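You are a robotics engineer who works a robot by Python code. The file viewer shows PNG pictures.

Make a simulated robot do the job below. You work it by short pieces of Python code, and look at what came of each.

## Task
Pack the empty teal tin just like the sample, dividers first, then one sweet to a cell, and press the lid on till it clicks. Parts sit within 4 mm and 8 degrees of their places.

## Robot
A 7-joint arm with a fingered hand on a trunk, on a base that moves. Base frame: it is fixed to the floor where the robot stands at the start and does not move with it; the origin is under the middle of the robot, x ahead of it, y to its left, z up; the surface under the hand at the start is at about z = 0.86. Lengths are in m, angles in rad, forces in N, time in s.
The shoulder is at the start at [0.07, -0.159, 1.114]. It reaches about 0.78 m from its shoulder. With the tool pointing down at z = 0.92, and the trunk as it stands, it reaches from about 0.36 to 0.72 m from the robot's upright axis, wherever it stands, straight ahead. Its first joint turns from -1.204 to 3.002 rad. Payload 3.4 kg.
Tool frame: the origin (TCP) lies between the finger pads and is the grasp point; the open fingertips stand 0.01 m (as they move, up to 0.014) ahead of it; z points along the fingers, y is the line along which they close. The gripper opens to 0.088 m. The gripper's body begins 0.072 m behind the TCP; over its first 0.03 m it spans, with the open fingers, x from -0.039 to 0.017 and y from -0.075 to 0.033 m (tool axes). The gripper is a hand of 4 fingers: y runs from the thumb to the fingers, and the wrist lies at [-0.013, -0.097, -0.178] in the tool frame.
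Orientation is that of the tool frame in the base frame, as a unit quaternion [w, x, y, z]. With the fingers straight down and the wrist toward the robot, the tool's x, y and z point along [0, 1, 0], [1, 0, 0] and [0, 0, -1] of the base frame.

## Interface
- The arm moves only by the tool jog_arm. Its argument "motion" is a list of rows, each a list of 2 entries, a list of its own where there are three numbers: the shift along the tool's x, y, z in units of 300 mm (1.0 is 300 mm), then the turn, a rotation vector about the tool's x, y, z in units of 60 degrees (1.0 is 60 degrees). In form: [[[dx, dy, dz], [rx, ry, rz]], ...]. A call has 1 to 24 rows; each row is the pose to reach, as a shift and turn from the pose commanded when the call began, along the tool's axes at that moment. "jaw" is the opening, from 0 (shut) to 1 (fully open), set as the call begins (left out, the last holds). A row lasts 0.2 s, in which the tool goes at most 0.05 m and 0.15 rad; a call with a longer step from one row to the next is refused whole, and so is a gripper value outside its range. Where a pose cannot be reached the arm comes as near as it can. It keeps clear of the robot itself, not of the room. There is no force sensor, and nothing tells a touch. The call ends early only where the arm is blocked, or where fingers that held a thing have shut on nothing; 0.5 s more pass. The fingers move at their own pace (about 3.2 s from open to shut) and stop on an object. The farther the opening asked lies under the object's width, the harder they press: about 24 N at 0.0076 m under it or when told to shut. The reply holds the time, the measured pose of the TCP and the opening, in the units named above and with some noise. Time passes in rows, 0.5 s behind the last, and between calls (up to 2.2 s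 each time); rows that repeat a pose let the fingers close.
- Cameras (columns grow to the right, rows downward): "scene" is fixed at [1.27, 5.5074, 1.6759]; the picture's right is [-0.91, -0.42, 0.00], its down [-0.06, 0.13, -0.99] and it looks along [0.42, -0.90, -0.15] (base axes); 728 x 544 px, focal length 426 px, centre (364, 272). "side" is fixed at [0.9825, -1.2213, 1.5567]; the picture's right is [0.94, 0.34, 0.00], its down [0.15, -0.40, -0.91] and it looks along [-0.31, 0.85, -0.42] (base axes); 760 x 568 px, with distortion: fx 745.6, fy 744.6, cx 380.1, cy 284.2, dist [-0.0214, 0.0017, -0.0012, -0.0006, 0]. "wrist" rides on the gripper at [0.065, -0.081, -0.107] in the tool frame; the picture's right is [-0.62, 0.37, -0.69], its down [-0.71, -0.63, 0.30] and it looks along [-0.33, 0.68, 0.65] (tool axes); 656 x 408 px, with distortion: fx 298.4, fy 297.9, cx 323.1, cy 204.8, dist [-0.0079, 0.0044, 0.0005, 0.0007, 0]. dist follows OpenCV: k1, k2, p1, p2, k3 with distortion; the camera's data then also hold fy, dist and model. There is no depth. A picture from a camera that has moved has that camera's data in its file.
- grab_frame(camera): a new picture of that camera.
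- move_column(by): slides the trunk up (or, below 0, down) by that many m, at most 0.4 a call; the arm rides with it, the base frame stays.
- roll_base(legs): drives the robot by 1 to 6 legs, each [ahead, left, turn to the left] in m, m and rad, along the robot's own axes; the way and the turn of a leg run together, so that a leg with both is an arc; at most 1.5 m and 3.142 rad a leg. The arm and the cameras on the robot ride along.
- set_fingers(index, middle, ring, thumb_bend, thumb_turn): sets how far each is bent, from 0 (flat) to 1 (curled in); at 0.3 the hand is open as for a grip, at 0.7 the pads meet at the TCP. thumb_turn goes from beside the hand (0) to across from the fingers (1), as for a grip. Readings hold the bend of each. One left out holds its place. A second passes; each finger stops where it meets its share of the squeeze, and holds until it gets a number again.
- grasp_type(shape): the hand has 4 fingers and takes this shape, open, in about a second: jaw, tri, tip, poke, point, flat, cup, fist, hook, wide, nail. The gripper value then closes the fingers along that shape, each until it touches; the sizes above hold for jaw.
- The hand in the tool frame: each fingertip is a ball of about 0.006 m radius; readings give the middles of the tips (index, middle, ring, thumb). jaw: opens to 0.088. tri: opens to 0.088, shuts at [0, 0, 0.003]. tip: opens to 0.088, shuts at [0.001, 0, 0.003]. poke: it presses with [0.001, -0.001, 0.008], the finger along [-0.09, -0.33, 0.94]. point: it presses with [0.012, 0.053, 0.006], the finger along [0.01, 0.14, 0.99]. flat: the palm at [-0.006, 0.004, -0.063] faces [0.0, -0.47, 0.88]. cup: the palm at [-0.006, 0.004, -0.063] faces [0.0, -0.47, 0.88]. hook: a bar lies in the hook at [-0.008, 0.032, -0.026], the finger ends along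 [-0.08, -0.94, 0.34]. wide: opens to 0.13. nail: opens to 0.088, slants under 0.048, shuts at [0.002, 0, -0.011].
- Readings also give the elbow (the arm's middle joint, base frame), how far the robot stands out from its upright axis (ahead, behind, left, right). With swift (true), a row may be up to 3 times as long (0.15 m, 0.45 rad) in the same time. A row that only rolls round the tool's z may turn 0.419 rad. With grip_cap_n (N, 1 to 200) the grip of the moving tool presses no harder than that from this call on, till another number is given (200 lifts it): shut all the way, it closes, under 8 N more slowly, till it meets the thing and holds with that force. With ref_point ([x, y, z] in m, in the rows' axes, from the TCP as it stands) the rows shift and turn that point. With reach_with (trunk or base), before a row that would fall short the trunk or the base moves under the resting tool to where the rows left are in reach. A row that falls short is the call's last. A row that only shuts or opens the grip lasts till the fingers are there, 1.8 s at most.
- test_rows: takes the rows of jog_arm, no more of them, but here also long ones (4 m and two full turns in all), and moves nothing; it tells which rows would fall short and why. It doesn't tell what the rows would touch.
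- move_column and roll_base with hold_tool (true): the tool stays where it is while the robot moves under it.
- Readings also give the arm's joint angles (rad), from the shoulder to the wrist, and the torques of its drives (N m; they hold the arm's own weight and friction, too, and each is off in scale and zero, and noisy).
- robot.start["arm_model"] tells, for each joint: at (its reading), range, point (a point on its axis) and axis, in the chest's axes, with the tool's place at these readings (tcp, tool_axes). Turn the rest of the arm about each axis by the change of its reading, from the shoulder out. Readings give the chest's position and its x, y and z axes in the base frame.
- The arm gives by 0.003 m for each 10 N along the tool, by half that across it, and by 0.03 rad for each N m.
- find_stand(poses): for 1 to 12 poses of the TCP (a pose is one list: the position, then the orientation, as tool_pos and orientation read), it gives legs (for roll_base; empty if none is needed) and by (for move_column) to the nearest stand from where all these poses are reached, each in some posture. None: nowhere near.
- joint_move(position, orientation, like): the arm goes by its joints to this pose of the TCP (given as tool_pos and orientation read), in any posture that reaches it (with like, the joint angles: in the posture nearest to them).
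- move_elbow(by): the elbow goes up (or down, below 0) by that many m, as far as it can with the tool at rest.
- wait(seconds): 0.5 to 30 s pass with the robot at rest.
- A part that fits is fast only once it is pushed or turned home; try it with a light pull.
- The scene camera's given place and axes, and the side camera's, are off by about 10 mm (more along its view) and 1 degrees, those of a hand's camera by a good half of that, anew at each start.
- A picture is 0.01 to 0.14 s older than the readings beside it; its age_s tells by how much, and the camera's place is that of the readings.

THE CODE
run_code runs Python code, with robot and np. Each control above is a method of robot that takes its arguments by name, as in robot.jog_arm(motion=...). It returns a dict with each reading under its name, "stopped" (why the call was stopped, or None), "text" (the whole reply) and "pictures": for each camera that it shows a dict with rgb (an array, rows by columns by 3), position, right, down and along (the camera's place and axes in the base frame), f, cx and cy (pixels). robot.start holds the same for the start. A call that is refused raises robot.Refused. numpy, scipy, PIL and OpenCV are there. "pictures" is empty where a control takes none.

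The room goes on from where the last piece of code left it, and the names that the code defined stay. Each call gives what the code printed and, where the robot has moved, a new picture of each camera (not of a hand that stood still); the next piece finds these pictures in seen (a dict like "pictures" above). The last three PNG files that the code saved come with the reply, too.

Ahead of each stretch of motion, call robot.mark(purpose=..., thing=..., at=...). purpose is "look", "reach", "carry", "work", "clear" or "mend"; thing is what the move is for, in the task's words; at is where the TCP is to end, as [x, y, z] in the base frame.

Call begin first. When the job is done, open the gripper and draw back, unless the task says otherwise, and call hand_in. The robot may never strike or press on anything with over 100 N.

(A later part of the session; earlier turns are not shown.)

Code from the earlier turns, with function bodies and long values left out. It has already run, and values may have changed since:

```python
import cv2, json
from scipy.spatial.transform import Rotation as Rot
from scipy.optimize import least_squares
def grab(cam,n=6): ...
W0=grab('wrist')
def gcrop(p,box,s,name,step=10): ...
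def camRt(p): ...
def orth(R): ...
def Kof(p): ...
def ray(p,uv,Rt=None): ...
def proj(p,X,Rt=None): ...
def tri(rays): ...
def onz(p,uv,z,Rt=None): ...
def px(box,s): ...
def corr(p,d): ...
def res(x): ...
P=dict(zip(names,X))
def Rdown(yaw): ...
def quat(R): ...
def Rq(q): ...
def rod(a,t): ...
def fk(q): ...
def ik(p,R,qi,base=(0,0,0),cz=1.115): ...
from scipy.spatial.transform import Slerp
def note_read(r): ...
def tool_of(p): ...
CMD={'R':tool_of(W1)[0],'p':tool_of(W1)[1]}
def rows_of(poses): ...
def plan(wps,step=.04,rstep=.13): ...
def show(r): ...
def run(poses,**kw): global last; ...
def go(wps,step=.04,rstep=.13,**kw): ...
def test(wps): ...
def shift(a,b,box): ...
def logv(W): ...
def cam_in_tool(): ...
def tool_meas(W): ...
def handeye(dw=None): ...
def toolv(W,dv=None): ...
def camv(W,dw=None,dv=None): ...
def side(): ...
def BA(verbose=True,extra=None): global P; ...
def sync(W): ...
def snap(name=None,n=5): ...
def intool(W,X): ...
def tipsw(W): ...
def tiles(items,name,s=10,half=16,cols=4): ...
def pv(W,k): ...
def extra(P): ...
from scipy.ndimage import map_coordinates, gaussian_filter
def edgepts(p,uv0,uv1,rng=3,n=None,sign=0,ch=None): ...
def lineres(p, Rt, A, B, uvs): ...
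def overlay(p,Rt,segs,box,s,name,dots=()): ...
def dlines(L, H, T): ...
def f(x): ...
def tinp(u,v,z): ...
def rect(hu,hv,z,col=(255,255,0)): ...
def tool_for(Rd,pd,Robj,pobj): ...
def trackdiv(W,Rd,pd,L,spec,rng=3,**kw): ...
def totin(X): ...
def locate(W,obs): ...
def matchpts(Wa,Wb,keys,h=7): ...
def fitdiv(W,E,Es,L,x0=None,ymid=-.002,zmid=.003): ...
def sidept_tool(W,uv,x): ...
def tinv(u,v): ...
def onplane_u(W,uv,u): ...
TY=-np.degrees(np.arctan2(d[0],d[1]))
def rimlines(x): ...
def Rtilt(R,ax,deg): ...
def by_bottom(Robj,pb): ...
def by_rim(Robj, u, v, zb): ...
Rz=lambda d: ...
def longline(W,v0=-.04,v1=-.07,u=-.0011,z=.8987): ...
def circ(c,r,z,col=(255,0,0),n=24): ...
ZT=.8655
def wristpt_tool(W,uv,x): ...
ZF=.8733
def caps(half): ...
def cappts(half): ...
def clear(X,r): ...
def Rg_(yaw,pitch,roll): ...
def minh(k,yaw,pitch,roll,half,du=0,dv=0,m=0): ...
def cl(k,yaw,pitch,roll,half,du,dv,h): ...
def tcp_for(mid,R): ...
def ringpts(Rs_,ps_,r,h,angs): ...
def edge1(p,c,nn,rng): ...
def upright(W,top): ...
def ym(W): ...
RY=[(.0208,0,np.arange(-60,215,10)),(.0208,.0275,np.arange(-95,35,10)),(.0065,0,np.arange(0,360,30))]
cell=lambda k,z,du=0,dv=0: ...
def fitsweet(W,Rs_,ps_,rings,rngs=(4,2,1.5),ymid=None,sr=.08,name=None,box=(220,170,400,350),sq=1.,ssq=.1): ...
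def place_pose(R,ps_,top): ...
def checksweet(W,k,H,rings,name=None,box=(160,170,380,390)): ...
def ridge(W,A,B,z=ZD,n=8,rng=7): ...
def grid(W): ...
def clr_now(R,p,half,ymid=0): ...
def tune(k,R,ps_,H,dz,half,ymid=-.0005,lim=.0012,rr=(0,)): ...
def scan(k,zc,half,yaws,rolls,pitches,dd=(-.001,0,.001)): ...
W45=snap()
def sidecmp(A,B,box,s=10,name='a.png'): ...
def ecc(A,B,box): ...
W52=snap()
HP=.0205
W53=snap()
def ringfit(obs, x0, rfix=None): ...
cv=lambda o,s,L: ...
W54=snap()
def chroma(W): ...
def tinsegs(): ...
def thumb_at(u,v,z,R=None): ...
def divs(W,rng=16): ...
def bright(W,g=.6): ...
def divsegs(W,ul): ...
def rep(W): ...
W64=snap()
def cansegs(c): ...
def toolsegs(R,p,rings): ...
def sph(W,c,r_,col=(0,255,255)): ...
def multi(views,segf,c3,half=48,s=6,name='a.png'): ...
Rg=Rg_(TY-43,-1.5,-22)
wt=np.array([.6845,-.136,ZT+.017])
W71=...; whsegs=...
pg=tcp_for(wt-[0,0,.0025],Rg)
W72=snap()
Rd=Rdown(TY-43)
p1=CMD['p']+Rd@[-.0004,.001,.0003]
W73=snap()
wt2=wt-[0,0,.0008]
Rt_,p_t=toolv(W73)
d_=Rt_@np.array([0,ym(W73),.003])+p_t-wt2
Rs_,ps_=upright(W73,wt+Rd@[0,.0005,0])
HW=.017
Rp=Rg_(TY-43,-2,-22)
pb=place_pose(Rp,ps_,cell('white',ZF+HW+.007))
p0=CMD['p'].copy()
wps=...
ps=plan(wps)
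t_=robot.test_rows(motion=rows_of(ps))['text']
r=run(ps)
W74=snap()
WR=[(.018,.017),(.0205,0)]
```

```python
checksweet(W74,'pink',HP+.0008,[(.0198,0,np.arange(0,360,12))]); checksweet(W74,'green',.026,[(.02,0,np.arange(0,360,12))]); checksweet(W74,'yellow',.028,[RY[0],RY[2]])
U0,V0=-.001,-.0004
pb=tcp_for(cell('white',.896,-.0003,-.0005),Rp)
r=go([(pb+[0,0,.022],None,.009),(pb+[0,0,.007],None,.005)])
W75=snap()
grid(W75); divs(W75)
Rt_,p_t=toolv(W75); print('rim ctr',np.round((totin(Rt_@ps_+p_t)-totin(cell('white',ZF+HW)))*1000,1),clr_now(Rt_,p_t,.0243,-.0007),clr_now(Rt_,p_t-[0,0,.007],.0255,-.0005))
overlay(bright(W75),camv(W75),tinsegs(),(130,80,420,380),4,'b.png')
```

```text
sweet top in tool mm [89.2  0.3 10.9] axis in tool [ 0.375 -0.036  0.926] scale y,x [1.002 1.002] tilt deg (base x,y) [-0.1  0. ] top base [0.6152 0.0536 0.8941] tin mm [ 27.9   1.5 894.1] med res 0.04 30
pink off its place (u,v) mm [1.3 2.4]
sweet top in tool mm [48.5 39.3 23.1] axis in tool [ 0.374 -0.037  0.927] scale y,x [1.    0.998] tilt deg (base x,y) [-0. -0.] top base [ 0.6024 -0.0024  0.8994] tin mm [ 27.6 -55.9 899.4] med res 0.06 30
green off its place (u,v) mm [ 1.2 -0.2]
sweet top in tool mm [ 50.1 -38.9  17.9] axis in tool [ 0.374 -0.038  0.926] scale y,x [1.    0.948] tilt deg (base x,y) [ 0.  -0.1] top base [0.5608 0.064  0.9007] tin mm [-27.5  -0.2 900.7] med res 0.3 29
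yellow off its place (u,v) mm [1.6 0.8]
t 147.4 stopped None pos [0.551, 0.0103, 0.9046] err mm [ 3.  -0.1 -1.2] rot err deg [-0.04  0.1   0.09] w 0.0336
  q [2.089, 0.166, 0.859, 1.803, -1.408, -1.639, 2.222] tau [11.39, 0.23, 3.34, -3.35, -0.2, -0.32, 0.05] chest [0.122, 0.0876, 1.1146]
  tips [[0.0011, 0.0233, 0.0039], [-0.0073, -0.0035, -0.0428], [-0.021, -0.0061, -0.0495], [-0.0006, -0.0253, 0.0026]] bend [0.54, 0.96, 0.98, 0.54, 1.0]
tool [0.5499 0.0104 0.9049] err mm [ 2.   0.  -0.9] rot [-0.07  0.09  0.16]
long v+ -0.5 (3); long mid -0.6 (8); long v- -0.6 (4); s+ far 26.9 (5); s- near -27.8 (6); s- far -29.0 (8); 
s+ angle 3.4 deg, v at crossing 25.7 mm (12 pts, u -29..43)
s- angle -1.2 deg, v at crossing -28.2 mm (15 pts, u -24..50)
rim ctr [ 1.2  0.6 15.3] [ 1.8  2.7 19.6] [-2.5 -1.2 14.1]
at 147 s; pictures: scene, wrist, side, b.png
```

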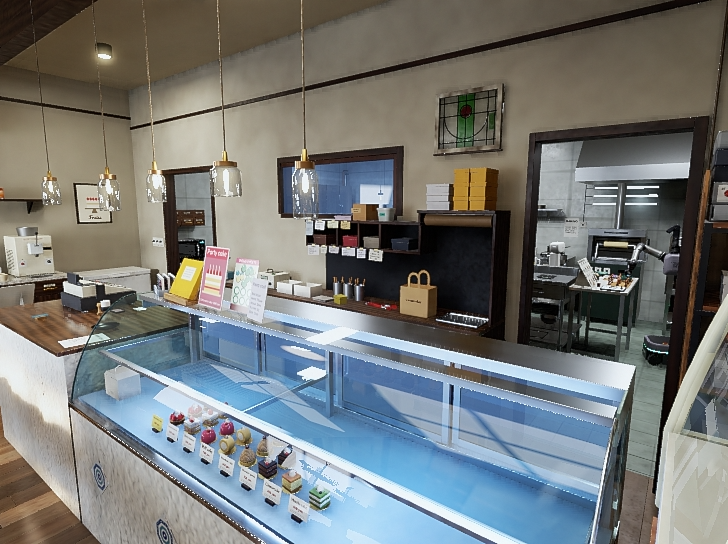

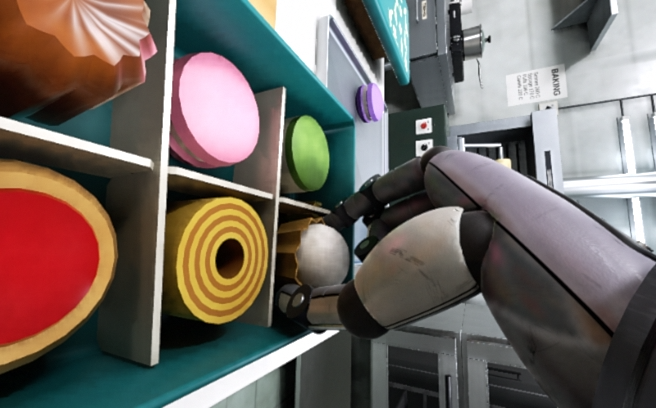

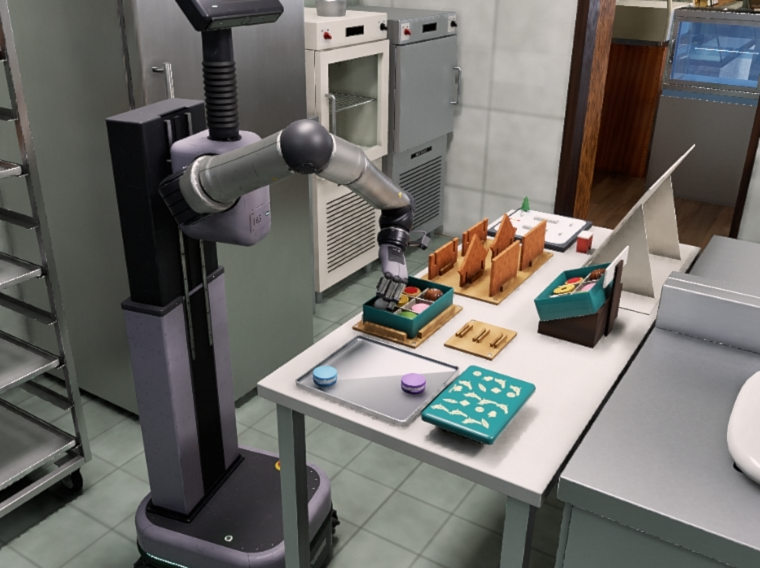

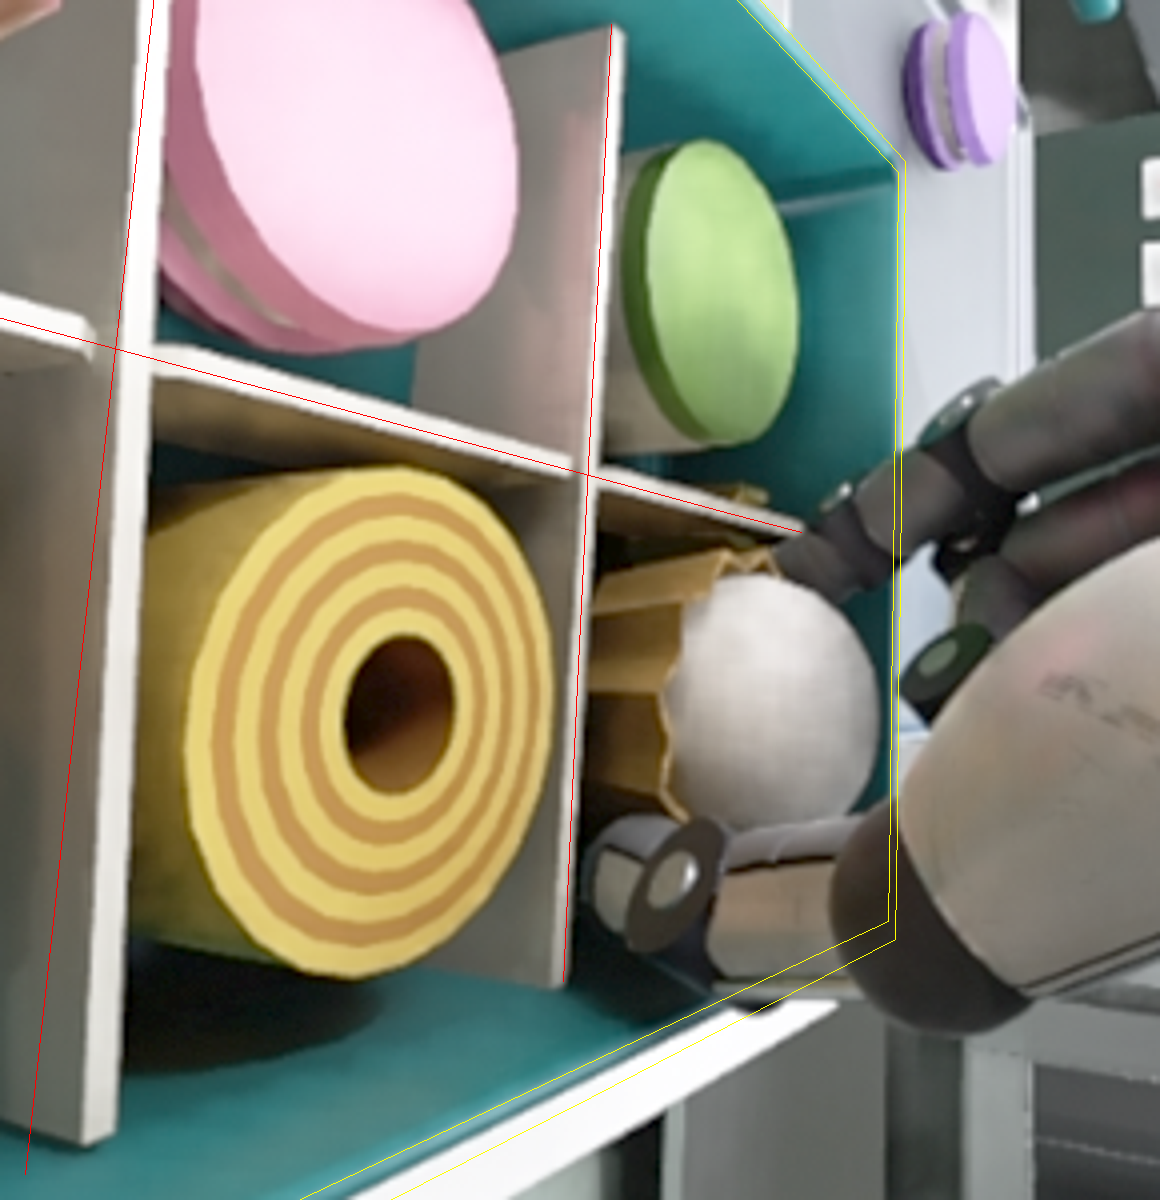

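```python
U0,V0=-.0003,-.0009
d_=tinv(-.0008,-.001)+[0,0,-.0065]
print(clr_now(Rt_,p_t+d_,.0243,-.0007),clr_now(Rt_,p_t+d_+[0,0,.001],.026,-.0005))
r=go([(CMD['p']+d_*[1,1,.5],None),(CMD['p']+d_,None)])
robot.mark(purpose='clear',thing='white truffle',at=(CMD['p']+[0,0,.04]).tolist())
p0=CMD['p'].copy()
r=run([(p0+[0,0,.0003],Rp),(p0+[0,0,.0006],Rp),(p0+[0,0,.0015],Rp),(p0+[0,0,.003],Rp)],jaw=.445)
W76=snap()
if r['stopped']: sync(W76)
grid(W76); divs(W76)
overlay(bright(W76),camv(W76),tinsegs()+whsegs(W76,cell('white',0),ZF+.0003),(170,170,390,360),5,'b.png')
```

```text
[-0.5  0.  14.2] [-0.8 -0.3 14.8]
t 148.2 stopped None pos [0.548, 0.0092, 0.8988] err mm [ 1.  -0.4 -0.5] rot err deg [-0.14  0.07  0.11] w 0.0334
  q [2.068, 0.173, 0.862, 1.808, -1.428, -1.641, 2.236] tau [11.69, 0.81, 3.86, -3.08, -0.23, -0.43, 0.03] chest [0.122, 0.0875, 1.1148]
  tips [[0.0011, 0.0233, 0.0039], [-0.0073, -0.0035, -0.0428], [-0.021, -0.0061, -0.0495], [-0.0006, -0.0253, 0.0026]] bend [0.54, 0.96, 0.98, 0.54, 1.0]
t 150.0 stopped None pos [0.5506, 0.0109, 0.9006] err mm [ 3.6  1.3 -1.7] rot err deg [-0.14  0.07  0.11] w 0.039
  q [2.073, 0.171, 0.866, 1.805, -1.422, -1.646, 2.232] tau [11.77, 0.15, 4.04, -2.46, 0.35, -0.44, -0.1] chest [0.1208, 0.0871, 1.1157]
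  tips [[0.0, 0.0263, 0.0035], [-0.0073, -0.0035, -0.0428], [-0.021, -0.0061, -0.0495], [0.0021, -0.0259, 0.0025]] bend [0.51, 0.96, 0.98, 0.52, 1.0]
tool [0.5498 0.0112 0.9011] err mm [ 2.9  1.6 -1.1] rot [-0.09  0.03  0.05]
long v+ -0.5 (5); long mid -0.5 (8); long v- -0.6 (6); s+ near 26.2 (3); s+ far 27.8 (3); s- near -26.1 (8); s- far -28.0 (8); 
s+ angle 3.3 deg, v at crossing 26.9 mm (16 pts, u -46..43)
s- angle -2.0 deg, v at crossing -27.0 mm (15 pts, u -36..50)
at 150 s; pictures: scene, wrist, side, b.png
```

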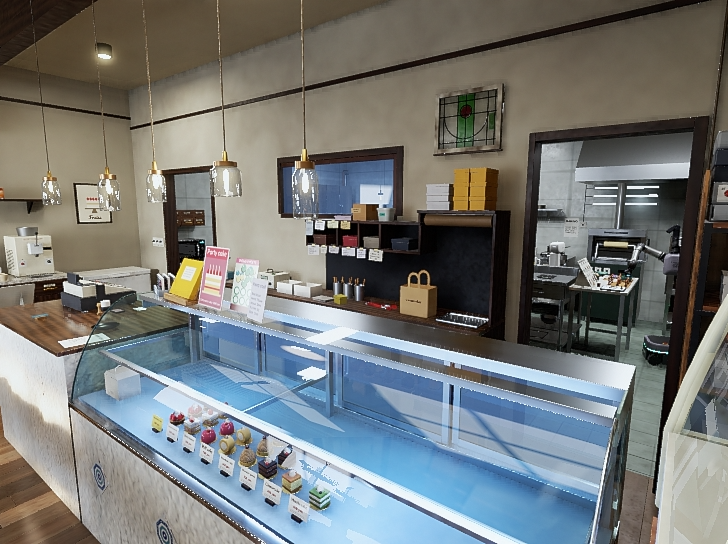

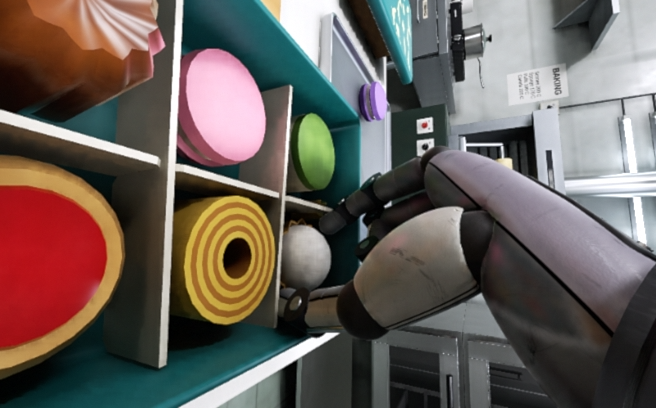

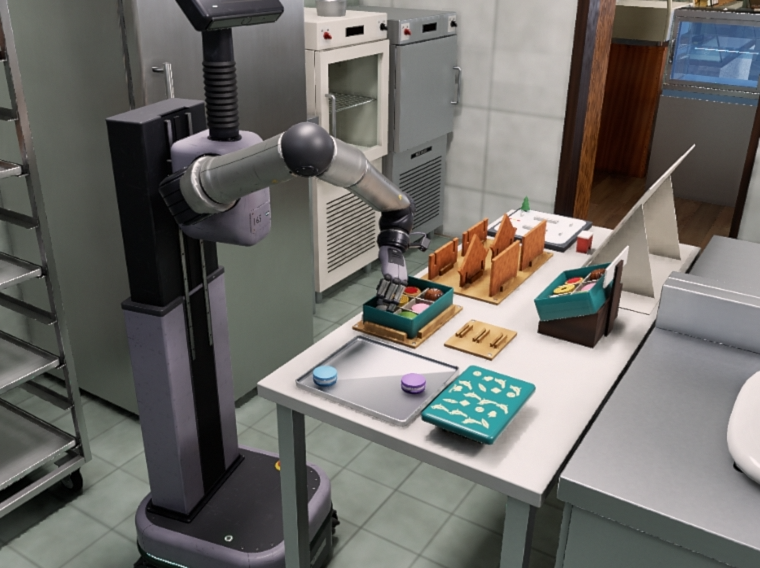

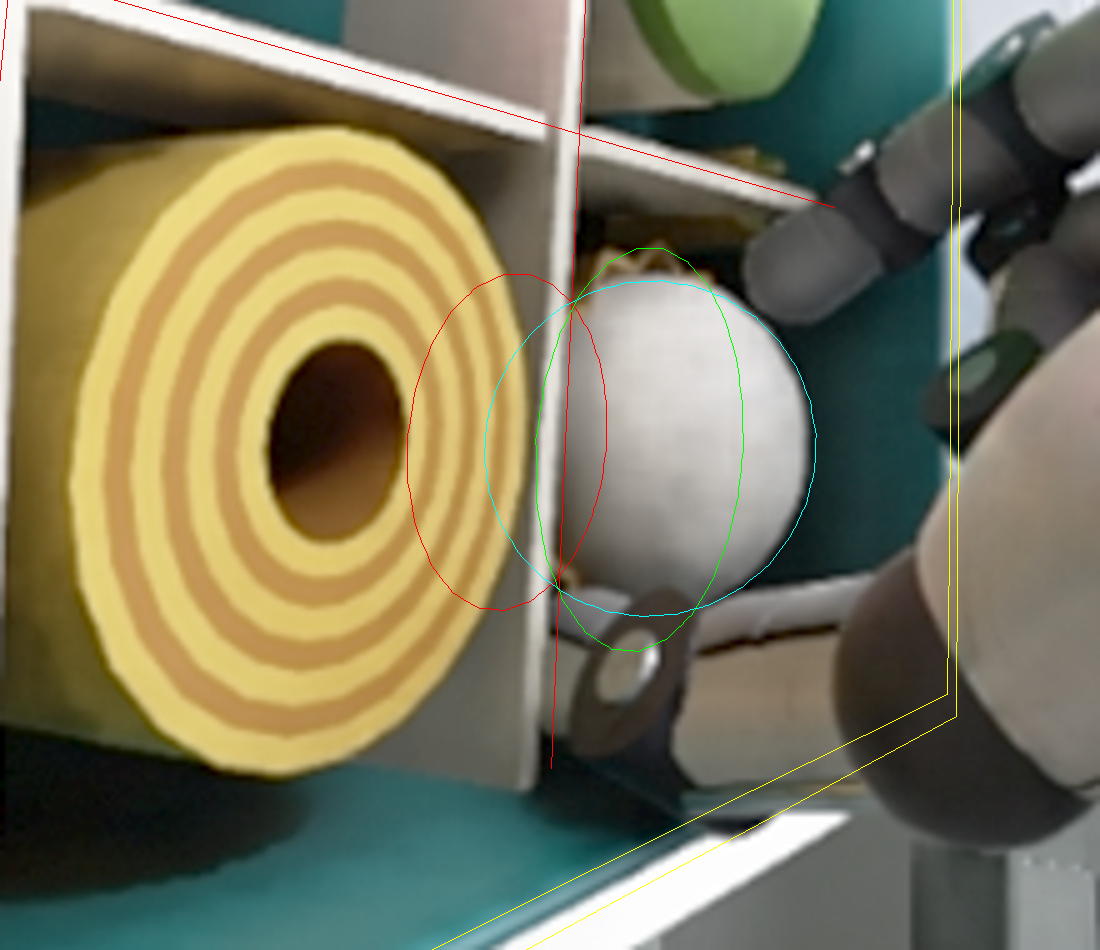

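```python
p0=CMD['p'].copy()
r=run([(p0+d,Rp) for d in ([.002,.001,0],[.003,.0015,.003],[.004,.002,.009],[.007,.003,.02],[.014,.004,.04])],jaw=.41)
W77=snap()
if r['stopped']: sync(W77)
grid(W77)
checksweet(W77,'pink',HP+.0008,[(.0198,0,np.arange(0,360,12))]); checksweet(W77,'green',.026,[(.02,0,np.arange(0,360,12))]); checksweet(W77,'yellow',.028,[RY[2]])
overlay(bright(W77),camv(W77),divsegs(W77,-.001)+whsegs(W77,cell('white',0),ZF+.0003),(0,0,400,408),3,'b.png')
```

```text
t 151.6 stopped None pos [0.56, 0.0134, 0.9392] err mm [-1.  -0.2 -3.1] rot err deg [-0.14  0.07  0.11] w 0.0368
  q [2.14, 0.182, 0.906, 1.754, -1.377, -1.702, 2.142] tau [12.18, 0.33, 3.79, -3.82, -0.09, -0.49, -0.06] chest [0.1223, 0.0886, 1.115]
  tips [[-0.0002, 0.0235, 0.0028], [-0.0064, -0.003, -0.0398], [-0.0215, -0.0054, -0.0462], [0.0005, -0.024, 0.002]] bend [0.54, 0.93, 0.95, 0.53, 1.0]
tool [0.5602 0.014  0.9405] err mm [-0.7  0.4 -1.8] rot [-0.06  0.06  0.07]
long mid -1.9 (6); long v- -2.0 (8); s+ far 27.1 (6); s- near -27.4 (8); s- far -29.4 (8); 
sweet top in tool mm [79.1 -2.9 18.2] axis in tool [ 0.377 -0.036  0.926] scale y,x [0.999 1.   ] tilt deg (base x,y) [-0.  -0.1] top base [0.6143 0.0526 0.8938] tin mm [ 27.2   0.3 893.8] med res 0.07 30
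pink off its place (u,v) mm [-0.5  1.8]
sweet top in tool mm [38.4 35.8 30.4] axis in tool [ 0.374 -0.036  0.927] scale y,x [0.998 0.994] tilt deg (base x,y) [ 0.1 -0. ] top base [ 0.6013 -0.003   0.8992] tin mm [ 26.7 -56.8 899.2] med res 0.04 30
green off its place (u,v) mm [-0.8 -0.5]
sweet top in tool mm [ 41.2 -42.4  23.9] axis in tool [ 0.375 -0.035  0.926] scale y,x [1.002 1.013] tilt deg (base x,y) [0. 0.] top base [0.5611 0.0644 0.9013] tin mm [-27.3   0.2 901.3] med res 0.21 12
yellow off its place (u,v) mm [0.7 1.1]
s+ angle 3.3 deg, v at crossing 25.7 mm (20 pts, u -47..49)
s- angle -2.0 deg, v at crossing -28.3 mm (18 pts, u -45..50)
at 152 s; pictures: scene, wrist, side, b.png
```

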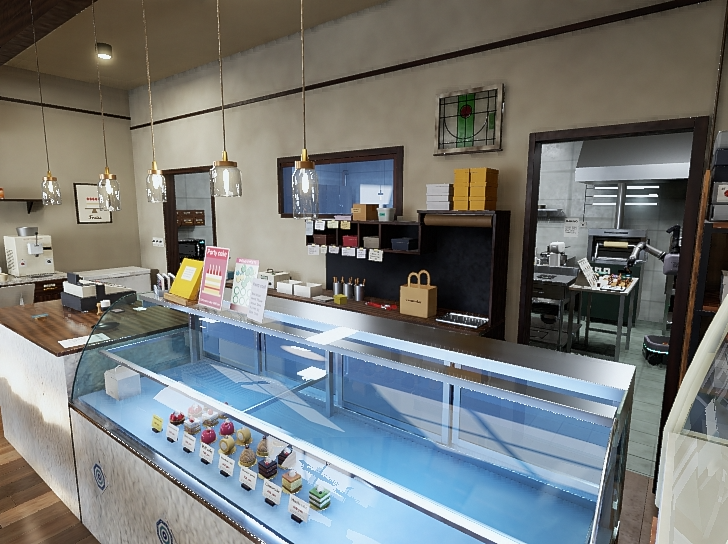

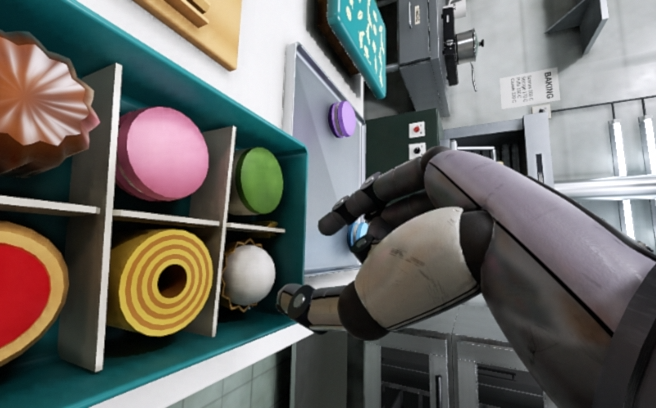

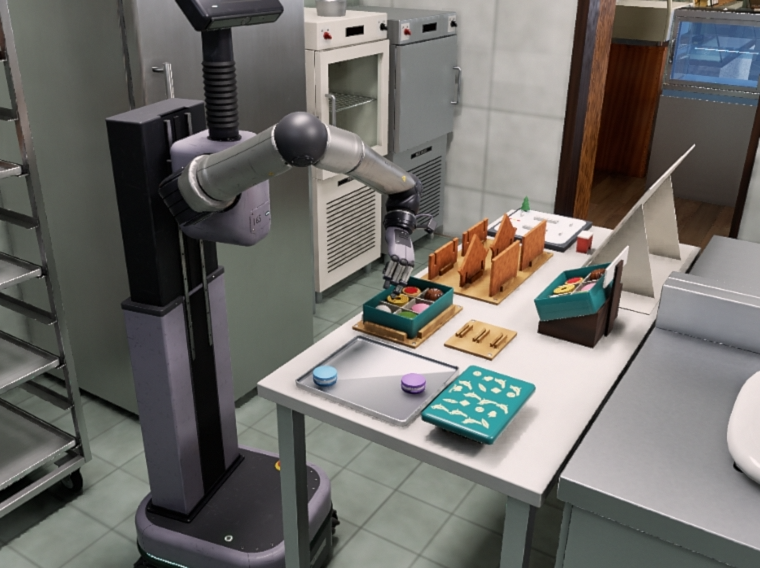

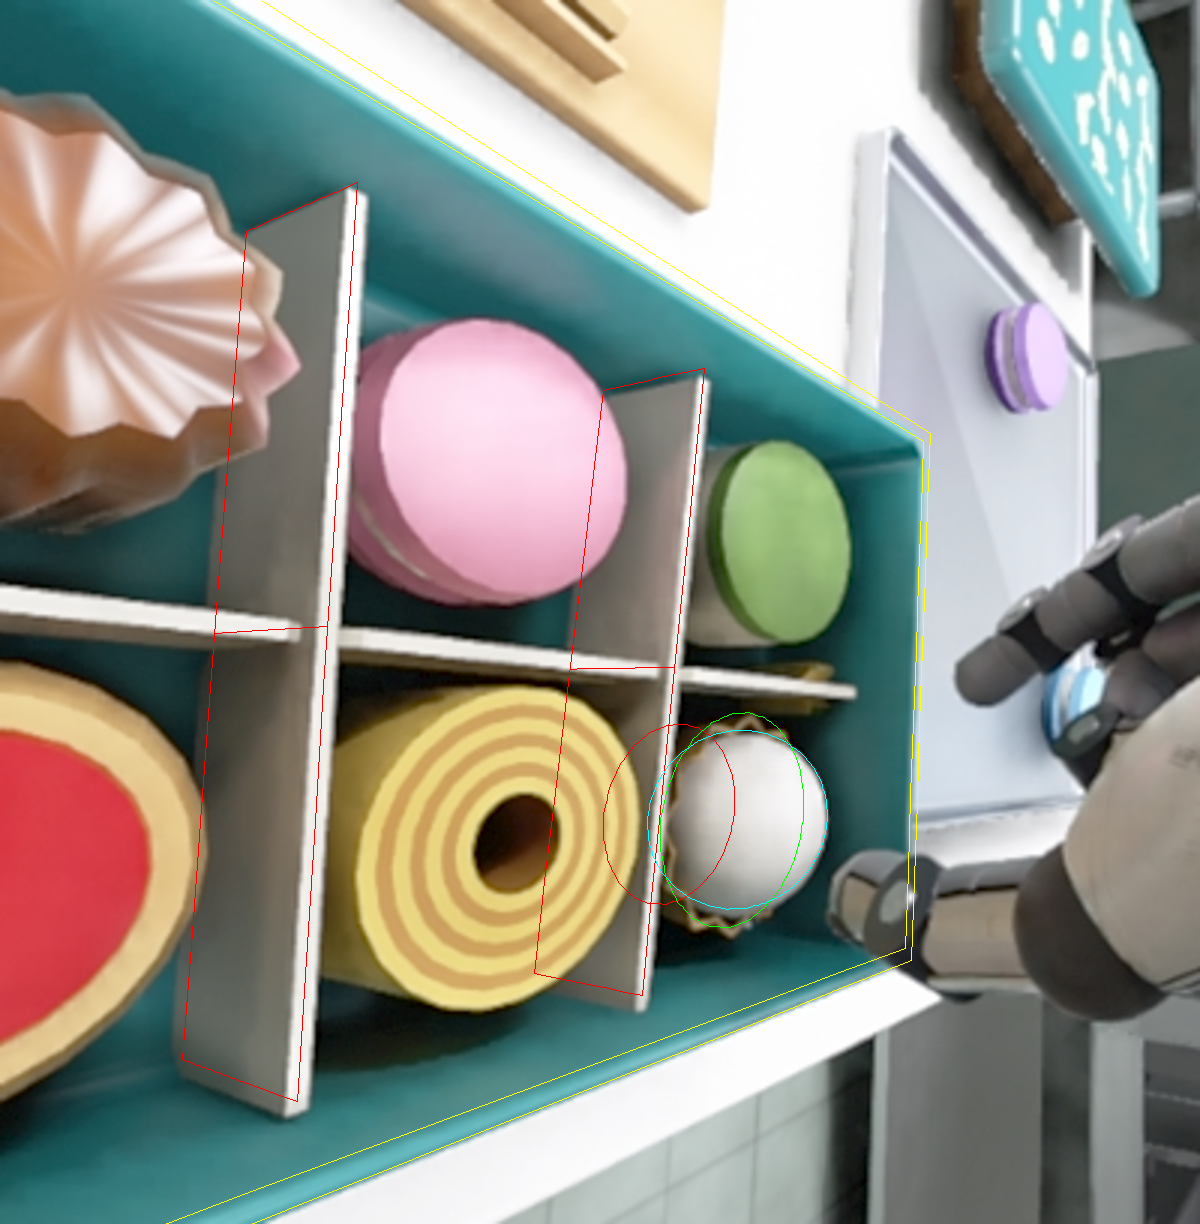

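```python
LID=np.array([.797,-.229,-13.5,.060,.087,.904,.890])
def lidp(L,u,v,z):
    a=np.radians(L[2]); return np.array([L[0]+u*np.cos(a)-v*np.sin(a),L[1]+u*np.sin(a)+v*np.cos(a),z])
def lidsegs(L):
    sg=[]
    C=[(1,1),(-1,1),(-1,-1),(1,-1)]
    for i in range(4):
        a,b=C[i],C[(i+1)%4]
        for z,col in ((L[5],(255,0,0)),(L[6],(255,0,255))): sg.append((lidp(L,a[0]*L[3],a[1]*L[4],z),lidp(L,b[0]*L[3],b[1]*L[4],z),col))
    return sg
print({k:P[k] for k in P if k.startswith('lid')})
overlay(W71,camv(W71),lidsegs(LID),(220,0,420,200),5,'a.png')
overlay(W52,camv(W52),lidsegs(LID),(290,80,450,300),5,'b.png')
S=grab('side',12)
overlay(S,side(),lidsegs(LID),(410,355,550,455),8,'c.png')
```

```text
{'lid_c1': array([ 0.777 , -0.1644,  0.9037]), 'lid_d1': array([ 0.8171, -0.2038,  0.9038]), 'lid_d2': array([ 0.7786, -0.2568,  0.9037]), 'lid_c2': array([ 0.8046, -0.2658,  0.9037]), 'lid_l1': array([ 0.7945, -0.2035,  0.9036])}
at 152 s; pictures: a.png, b.png, c.png
```

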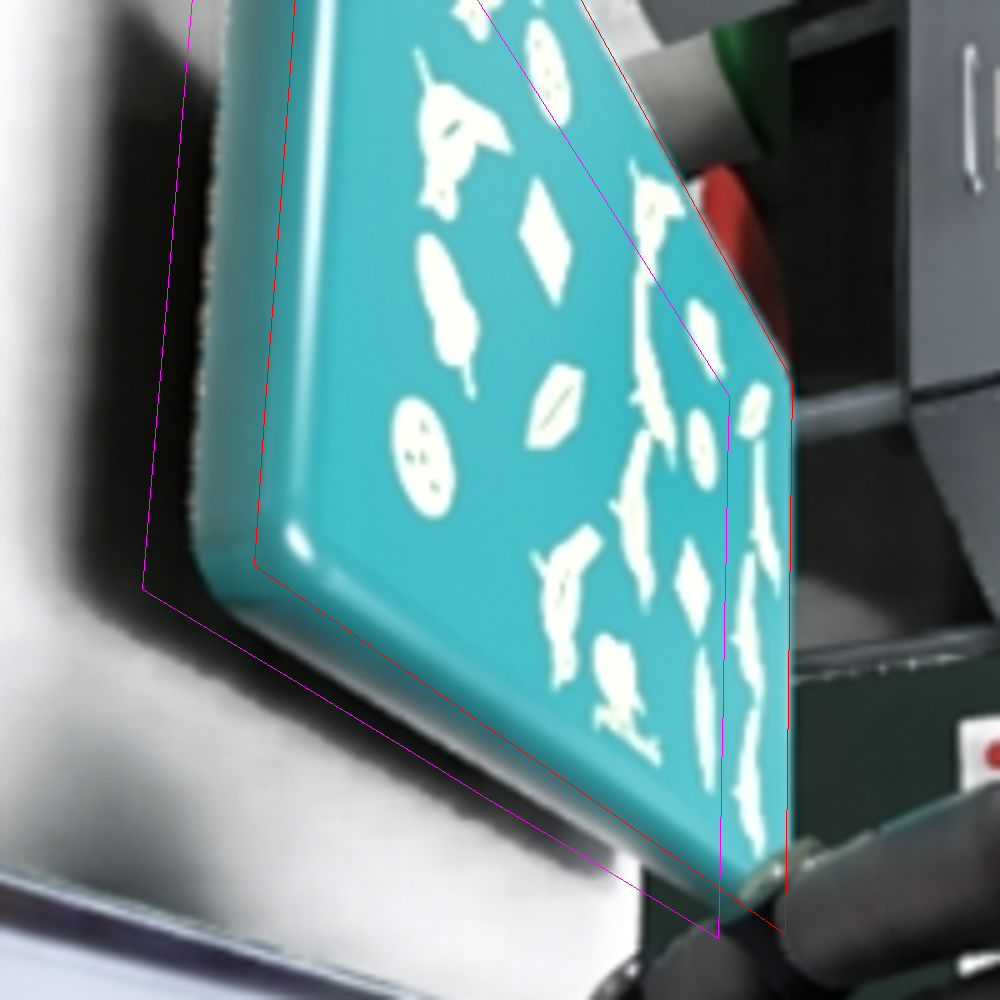

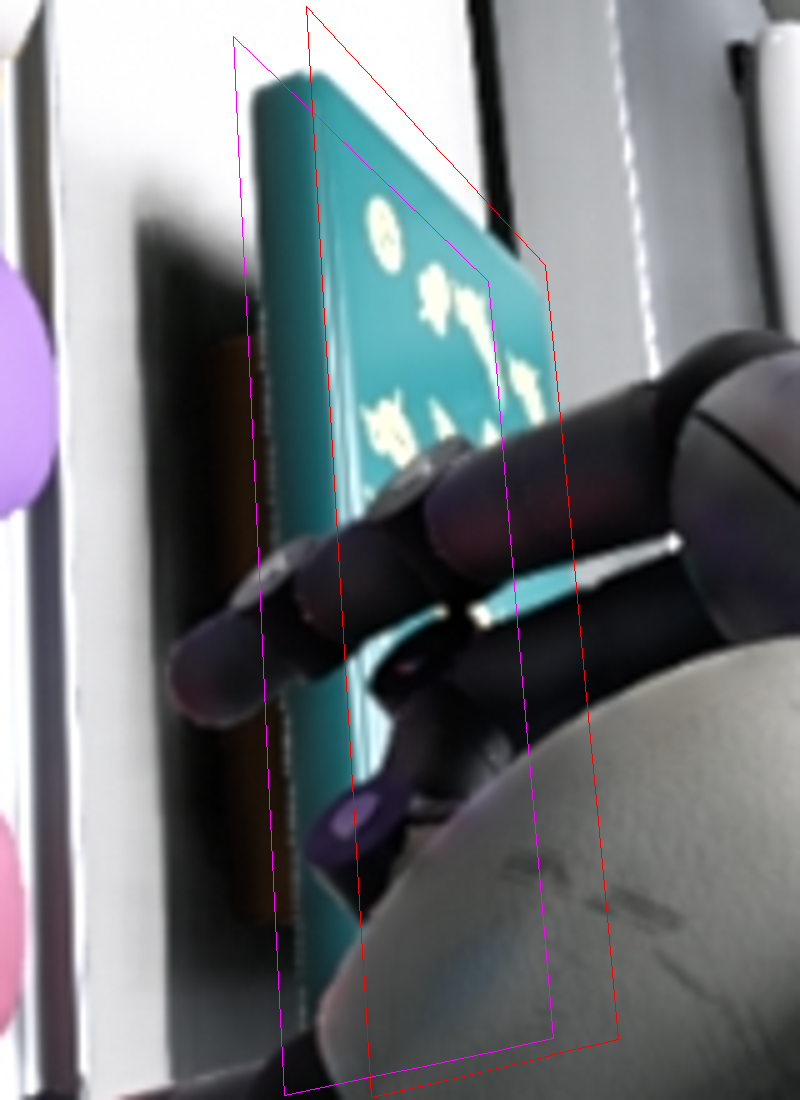

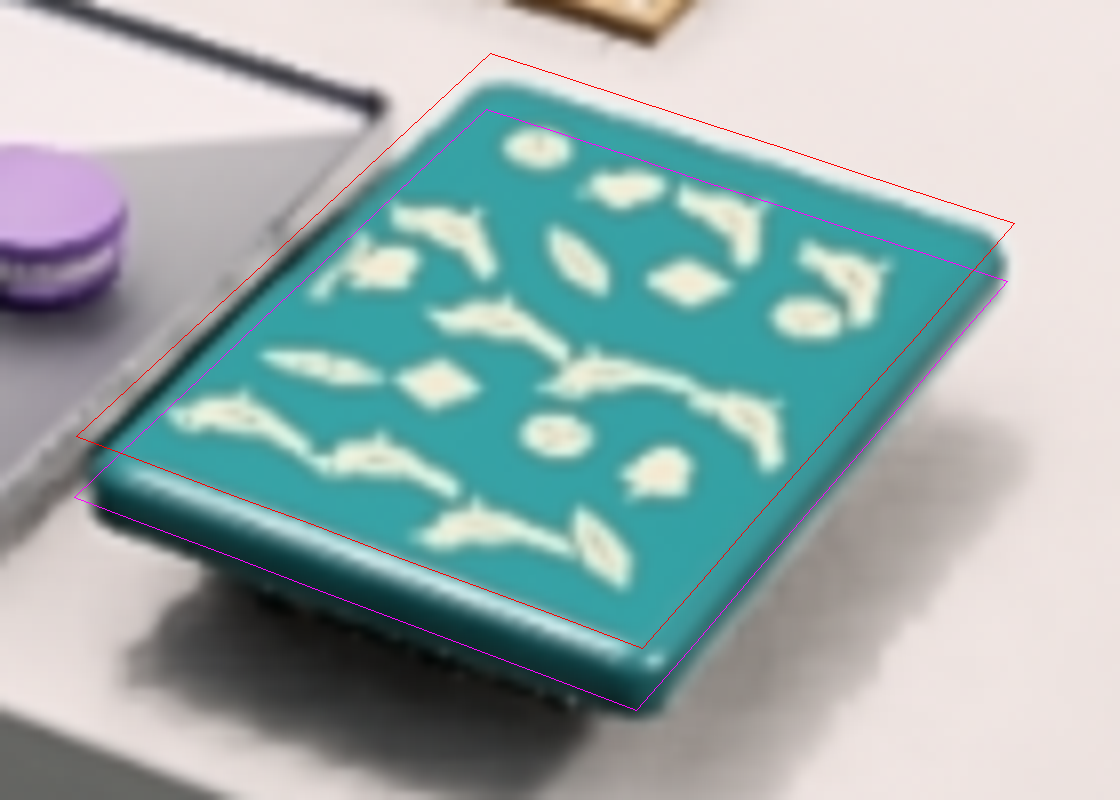

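```python
from scipy.spatial import ConvexHull
def lidlocal(a,b,h,rc,re):
    X=[]
    for k,(su,sv) in enumerate(((1,1),(-1,1),(-1,-1),(1,-1))):
        for t in np.radians(90*k+np.linspace(0,90,7)):
            for ins,z in [(re*(1-np.cos(s)),-re*(1-np.sin(s))) for s in np.radians(np.linspace(0,90,7))]+[(0,-h)]:
                X.append((su*(a-rc)+(rc-ins)*np.cos(t),sv*(b-rc)+(rc-ins)*np.sin(t),z))
    return np.array(X)
def lidworld(x): return lidlocal(x[3],x[4],x[5]-x[6],x[7],x[8])@Rz(x[2]).T+[x[0],x[1],x[5]]
def teal(W):
    a=W['rgb'].astype(float); return ((a[...,1]+a[...,2])/2-a[...,0])/(a.mean(2)+12)
def siledges(W,uv,rng,mask=None,step=5):
    h=ConvexHull(uv); V=uv[h.vertices]; T=teal(W); E=[];N=[]; Hh,Ww=T.shape
    for i in range(len(V)):
        A,B=V[i],V[(i+1)%len(V)]; L=np.linalg.norm(B-A)
        if L<1e-6: continue
        nn=np.array([(B-A)[1],-(B-A)[0]])/L; n=int(L/step+np.random.RandomState(i).rand())
        for f in (np.arange(n)+.5)/max(n,1):
            c=A+(B-A)*f
            if not(rng+4<c[0]<Ww-rng-5 and rng+4<c[1]<Hh-rng-5): continue
            if mask is not None and mask[int(c[1]),int(c[0])]: continue
            e=edge1(W,c,nn,rng)
            if e is None: continue
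            ti=map_coordinates(T,(e-1.5*nn)[::-1,None],order=1)[0]; to=map_coordinates(T,(e+2.5*nn)[::-1,None],order=1)[0]
            if ti>.15 and to<.5*ti: E.append(e);N.append(nn)
    return np.array(E).reshape(-1,2),np.array(N).reshape(-1,2)
HM=np.zeros((408,656),np.uint8); cv2.fillPoly(HM,[np.array([(312,205),(370,160),(435,138),(656,240),(656,408),(490,408),(460,330),(370,355),(290,352),(256,325),(270,280),(335,275),(345,240)])],1)
LV=[W0,W52,W53,W54,W64,W71,W72,W74,W75,W77,W45,S]
cam_of=lambda W: camv(W) if 'read' in W else side()
x=np.r_[.797,-.232,-14.5,.058,.085,.9037,.892,.006,.004]; x0=x.copy()
for rng in (6,4,2.5,2):
    ED=[siledges(W,proj(W,lidworld(x),cam_of(W)),rng,HM if 'read' in W else None) for W in LV]
    def f(y):
        X=lidworld(y[:9]); out=[]
        for k,(W,(E,N)) in enumerate(zip(LV,ED)):
            uv=proj(W,X,cam_of(W))+y[9+2*k:11+2*k]; out.append(((E*N).sum(1)-(N@uv.T).max(1))/.4 if len(E) else [])
        return np.r_[np.concatenate(out),(y[:9]-x0)/[.01,.01,3,.005,.005,.0003,.004,.002,.002],y[9:]/.6]
    s=least_squares(f,np.r_[x,np.zeros(2*len(LV))],x_scale=np.r_[.001,.001,.5,[.001]*6,[1]*2*len(LV)],loss='soft_l1',f_scale=1.5); x=s.x[:9]
    print(np.round(x*[1000,1000,1,1000,1000,1000,1000,1000,1000],1),[len(e[0]) for e in ED],np.round(np.median(np.abs(s.fun))*.4,2))
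print(np.round(s.x[9:].reshape(-1,2),1).tolist())
LID=x.copy()
def hullsegs(W,X,Rt):
    h=ConvexHull(proj(W,X,Rt)).vertices; return [(X[h[i]],X[h[(i+1)%len(h)]]) for i in range(len(h))]
overlay(bright(W72),camv(W72),hullsegs(W72,lidworld(x),camv(W72)),(270,0,450,180),5,'a.png',ED[6][0])
overlay(bright(W53),camv(W53),hullsegs(W53,lidworld(x),camv(W53)),(320,60,460,260),5,'b.png',ED[2][0])
overlay(S,side(),hullsegs(S,lidworld(x),side()),(410,355,550,455),7,'c.png',ED[-1][0])
```

```text
[ 798.8 -234.3  -14.2   60.3   86.7  904.   890.3    8.2    5.7] [18, 31, 31, 29, 11, 40, 40, 26, 26, 28, 13, 46] 0.33
[ 798.9 -234.7  -14.2   60.7   86.9  904.4  890.3    8.5    6.2] [17, 30, 31, 30, 16, 49, 38, 27, 26, 34, 16, 56] 0.37
[ 798.8 -234.8  -13.5   59.7   86.7  903.5  890.     6.4    5.3] [23, 32, 31, 30, 15, 48, 36, 32, 30, 33, 18, 61] 0.33
[ 799.5 -235.2  -13.6   59.9   87.4  903.9  890.1    7.5    5.7] [26, 34, 32, 30, 11, 46, 42, 33, 30, 29, 18, 53] 0.3
[[-0.3, 0.2], [0.2, 0.1], [-0.4, -0.6], [0.1, -0.5], [0.3, -0.0], [0.5, 0.7], [-0.7, -0.0], [-0.4, 0.8], [-1.0, 0.5], [-0.8, 1.5], [0.7, -0.3], [-1.1, -1.0]]
at 152 s; pictures: a.png, b.png, c.png
```

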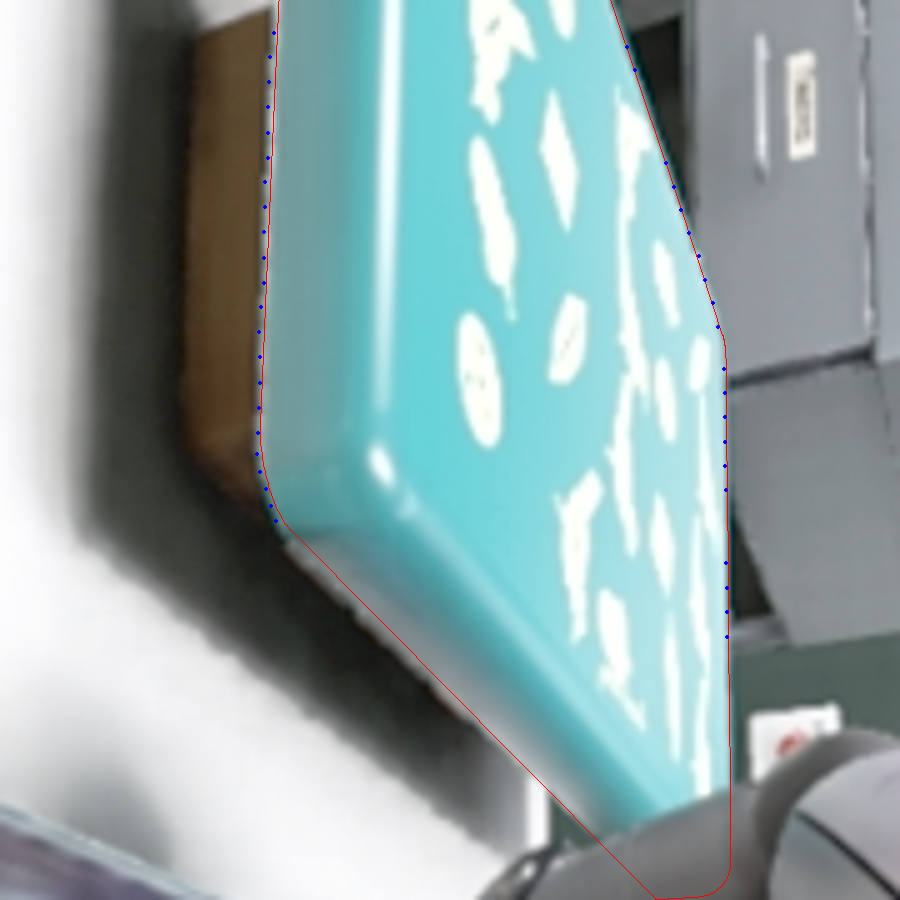

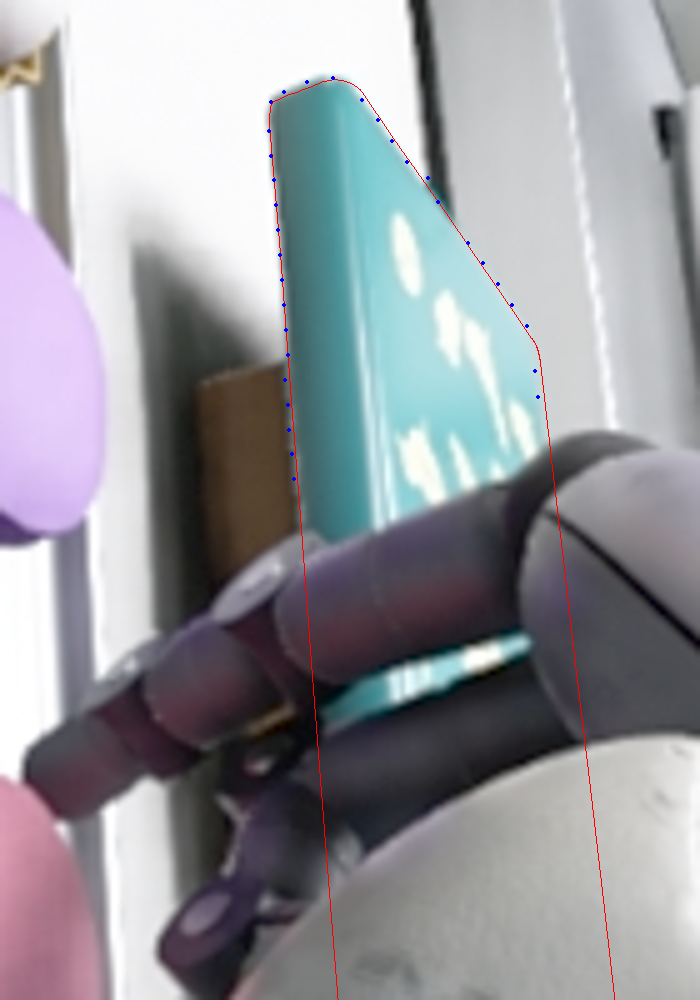

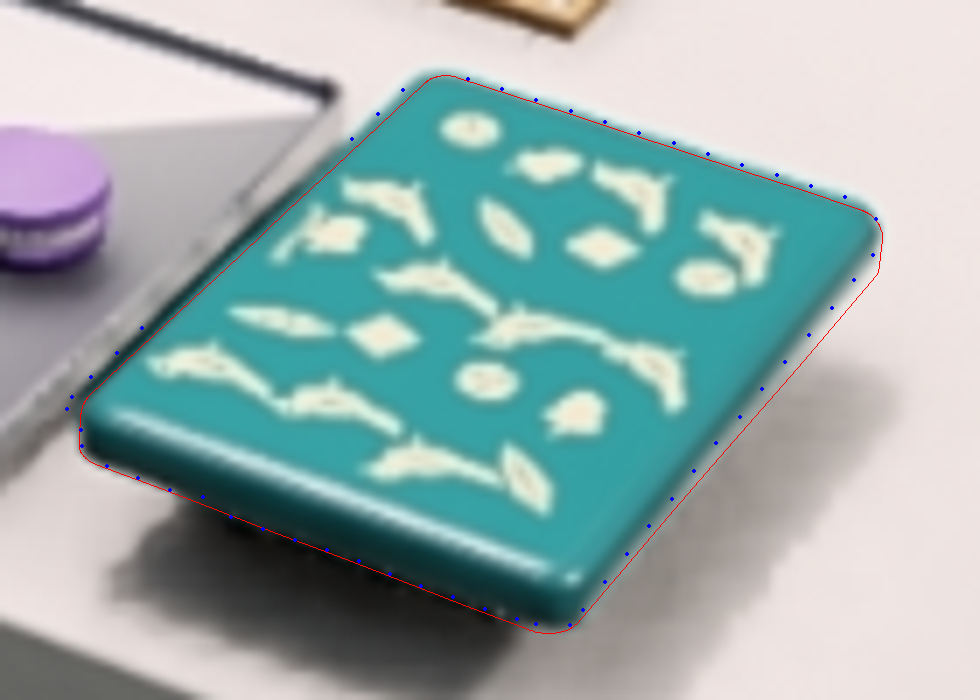

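```python
RL=Rdown(LID[2])
robot.mark(purpose='reach',thing='lid',at=[.8007,-.230,.885])
r=robot.grasp_type(shape='wide'); last=r; show(r)
test([([.8,-.23,.93],RL),([.8,-.23,.885],RL),([.8,-.23,.95],RL),(tinp(0,.005,.95),Rdown(TY)),(tinp(0,.005,.895),Rdown(TY))])
W78=snap(); grid(W78); divs(W78)
```

```text
t 152.5 stopped None pos [0.5601, 0.0131, 0.9392] err mm [-0.9 -0.5 -3.1] rot err deg [-0.09 -0.03  0.23] w 0.1268
  q [2.14, 0.182, 0.906, 1.756, -1.379, -1.702, 2.14] tau [11.85, 0.74, 3.72, -3.44, -0.24, -0.4, -0.01] chest [0.1224, 0.0886, 1.115]
  tips [[0.0041, 0.0663, -0.01], [-0.0085, 0.0656, -0.009], [-0.023, 0.0621, -0.0089], [-0.0011, -0.0689, -0.0107]] bend [0.17, 0.19, 0.2, 0.0, 1.0]
every row is in reach
fingertips at the last pose, as now bent (base frame): [[0.655, 0.053, 0.905], [0.652, 0.04, 0.904], [0.646, 0.027, 0.904], [0.522, 0.077, 0.906]]
tool [0.5604 0.0136 0.9405] err mm [-0.6  0.  -1.8] rot [-0.05  0.03  0.12]
long mid -1.9 (8); long v- -2.0 (8); s+ far 27.1 (7); s- near -27.5 (8); s- far -29.4 (8); 
s+ angle 3.3 deg, v at crossing 25.6 mm (19 pts, u -42..49)
s- angle -2.0 deg, v at crossing -28.4 mm (18 pts, u -45..50)
at 153 s; pictures: scene, wrist, side
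```

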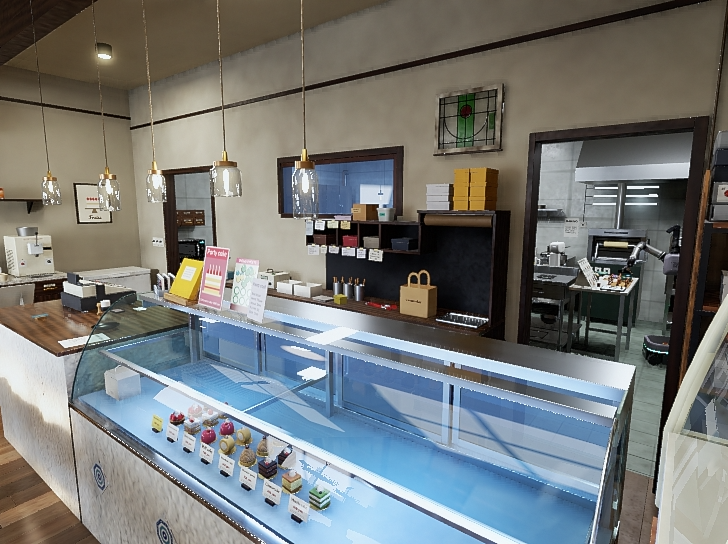

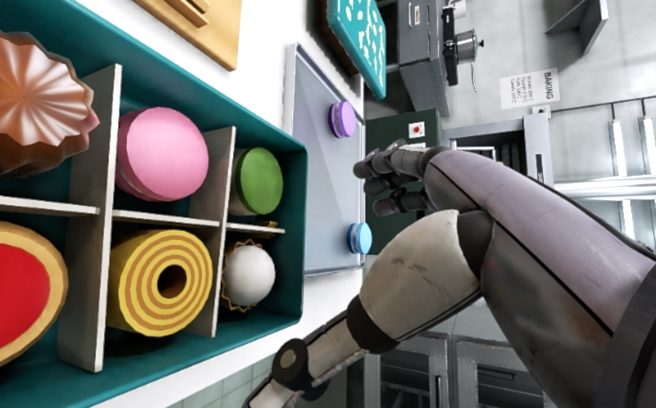

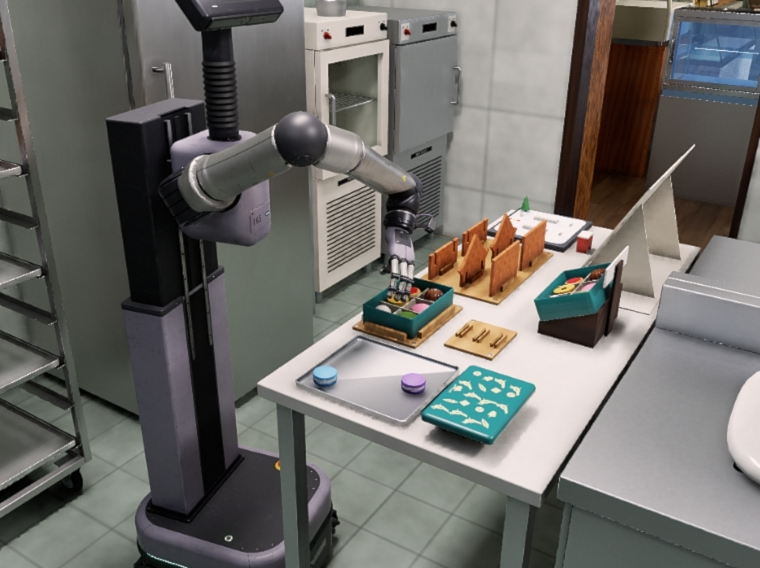

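```python
pl=np.array([LID[0],LID[1],.8845])+RL@[.005,-.001,0]
p0=CMD['p'].copy(); R0=CMD['R'].copy(); sl=Slerp([0,1],Rot.from_matrix([R0,RL]))
r=go([(p0+[.014,-.014,.005],sl(.07).as_matrix()),([pl[0]-.02,pl[1]+.02,.935],sl(.92).as_matrix()),([pl[0]-.004,pl[1]+.004,.922],RL,.03),([pl[0],pl[1],.91],RL,.008)],jaw=1)
W79=snap()
if r['stopped']: sync(W79)
overlay(W79,camv(W79),hullsegs(W79,lidworld(LID),camv(W79)),(0,0,656,408),2,'a.png')
```

```text
t 156.2 stopped None pos [0.7989, -0.2294, 0.9082] err mm [-0.8  0.7 -1.8] rot err deg [0.09 0.07 0.05] w 0.13
  q [1.836, 0.689, 0.892, 0.972, -1.45, -0.707, 0.578] tau [14.7, -1.64, 3.75, -3.42, -0.2, 0.34, 0.04] chest [0.1232, 0.0862, 1.1155]
  tips [[0.0053, 0.0701, -0.0116], [-0.0089, 0.0714, -0.0104], [-0.0228, 0.0702, -0.0144], [0.0007, -0.0709, -0.013]] bend [0.14, 0.15, 0.12, 0.0, 1.0]
tool [ 0.7998 -0.2295  0.9093] err mm [ 0.   0.7 -0.7] rot [-0.01  0.11  0.05]
at 156 s; pictures: scene, wrist, side, a.png
```

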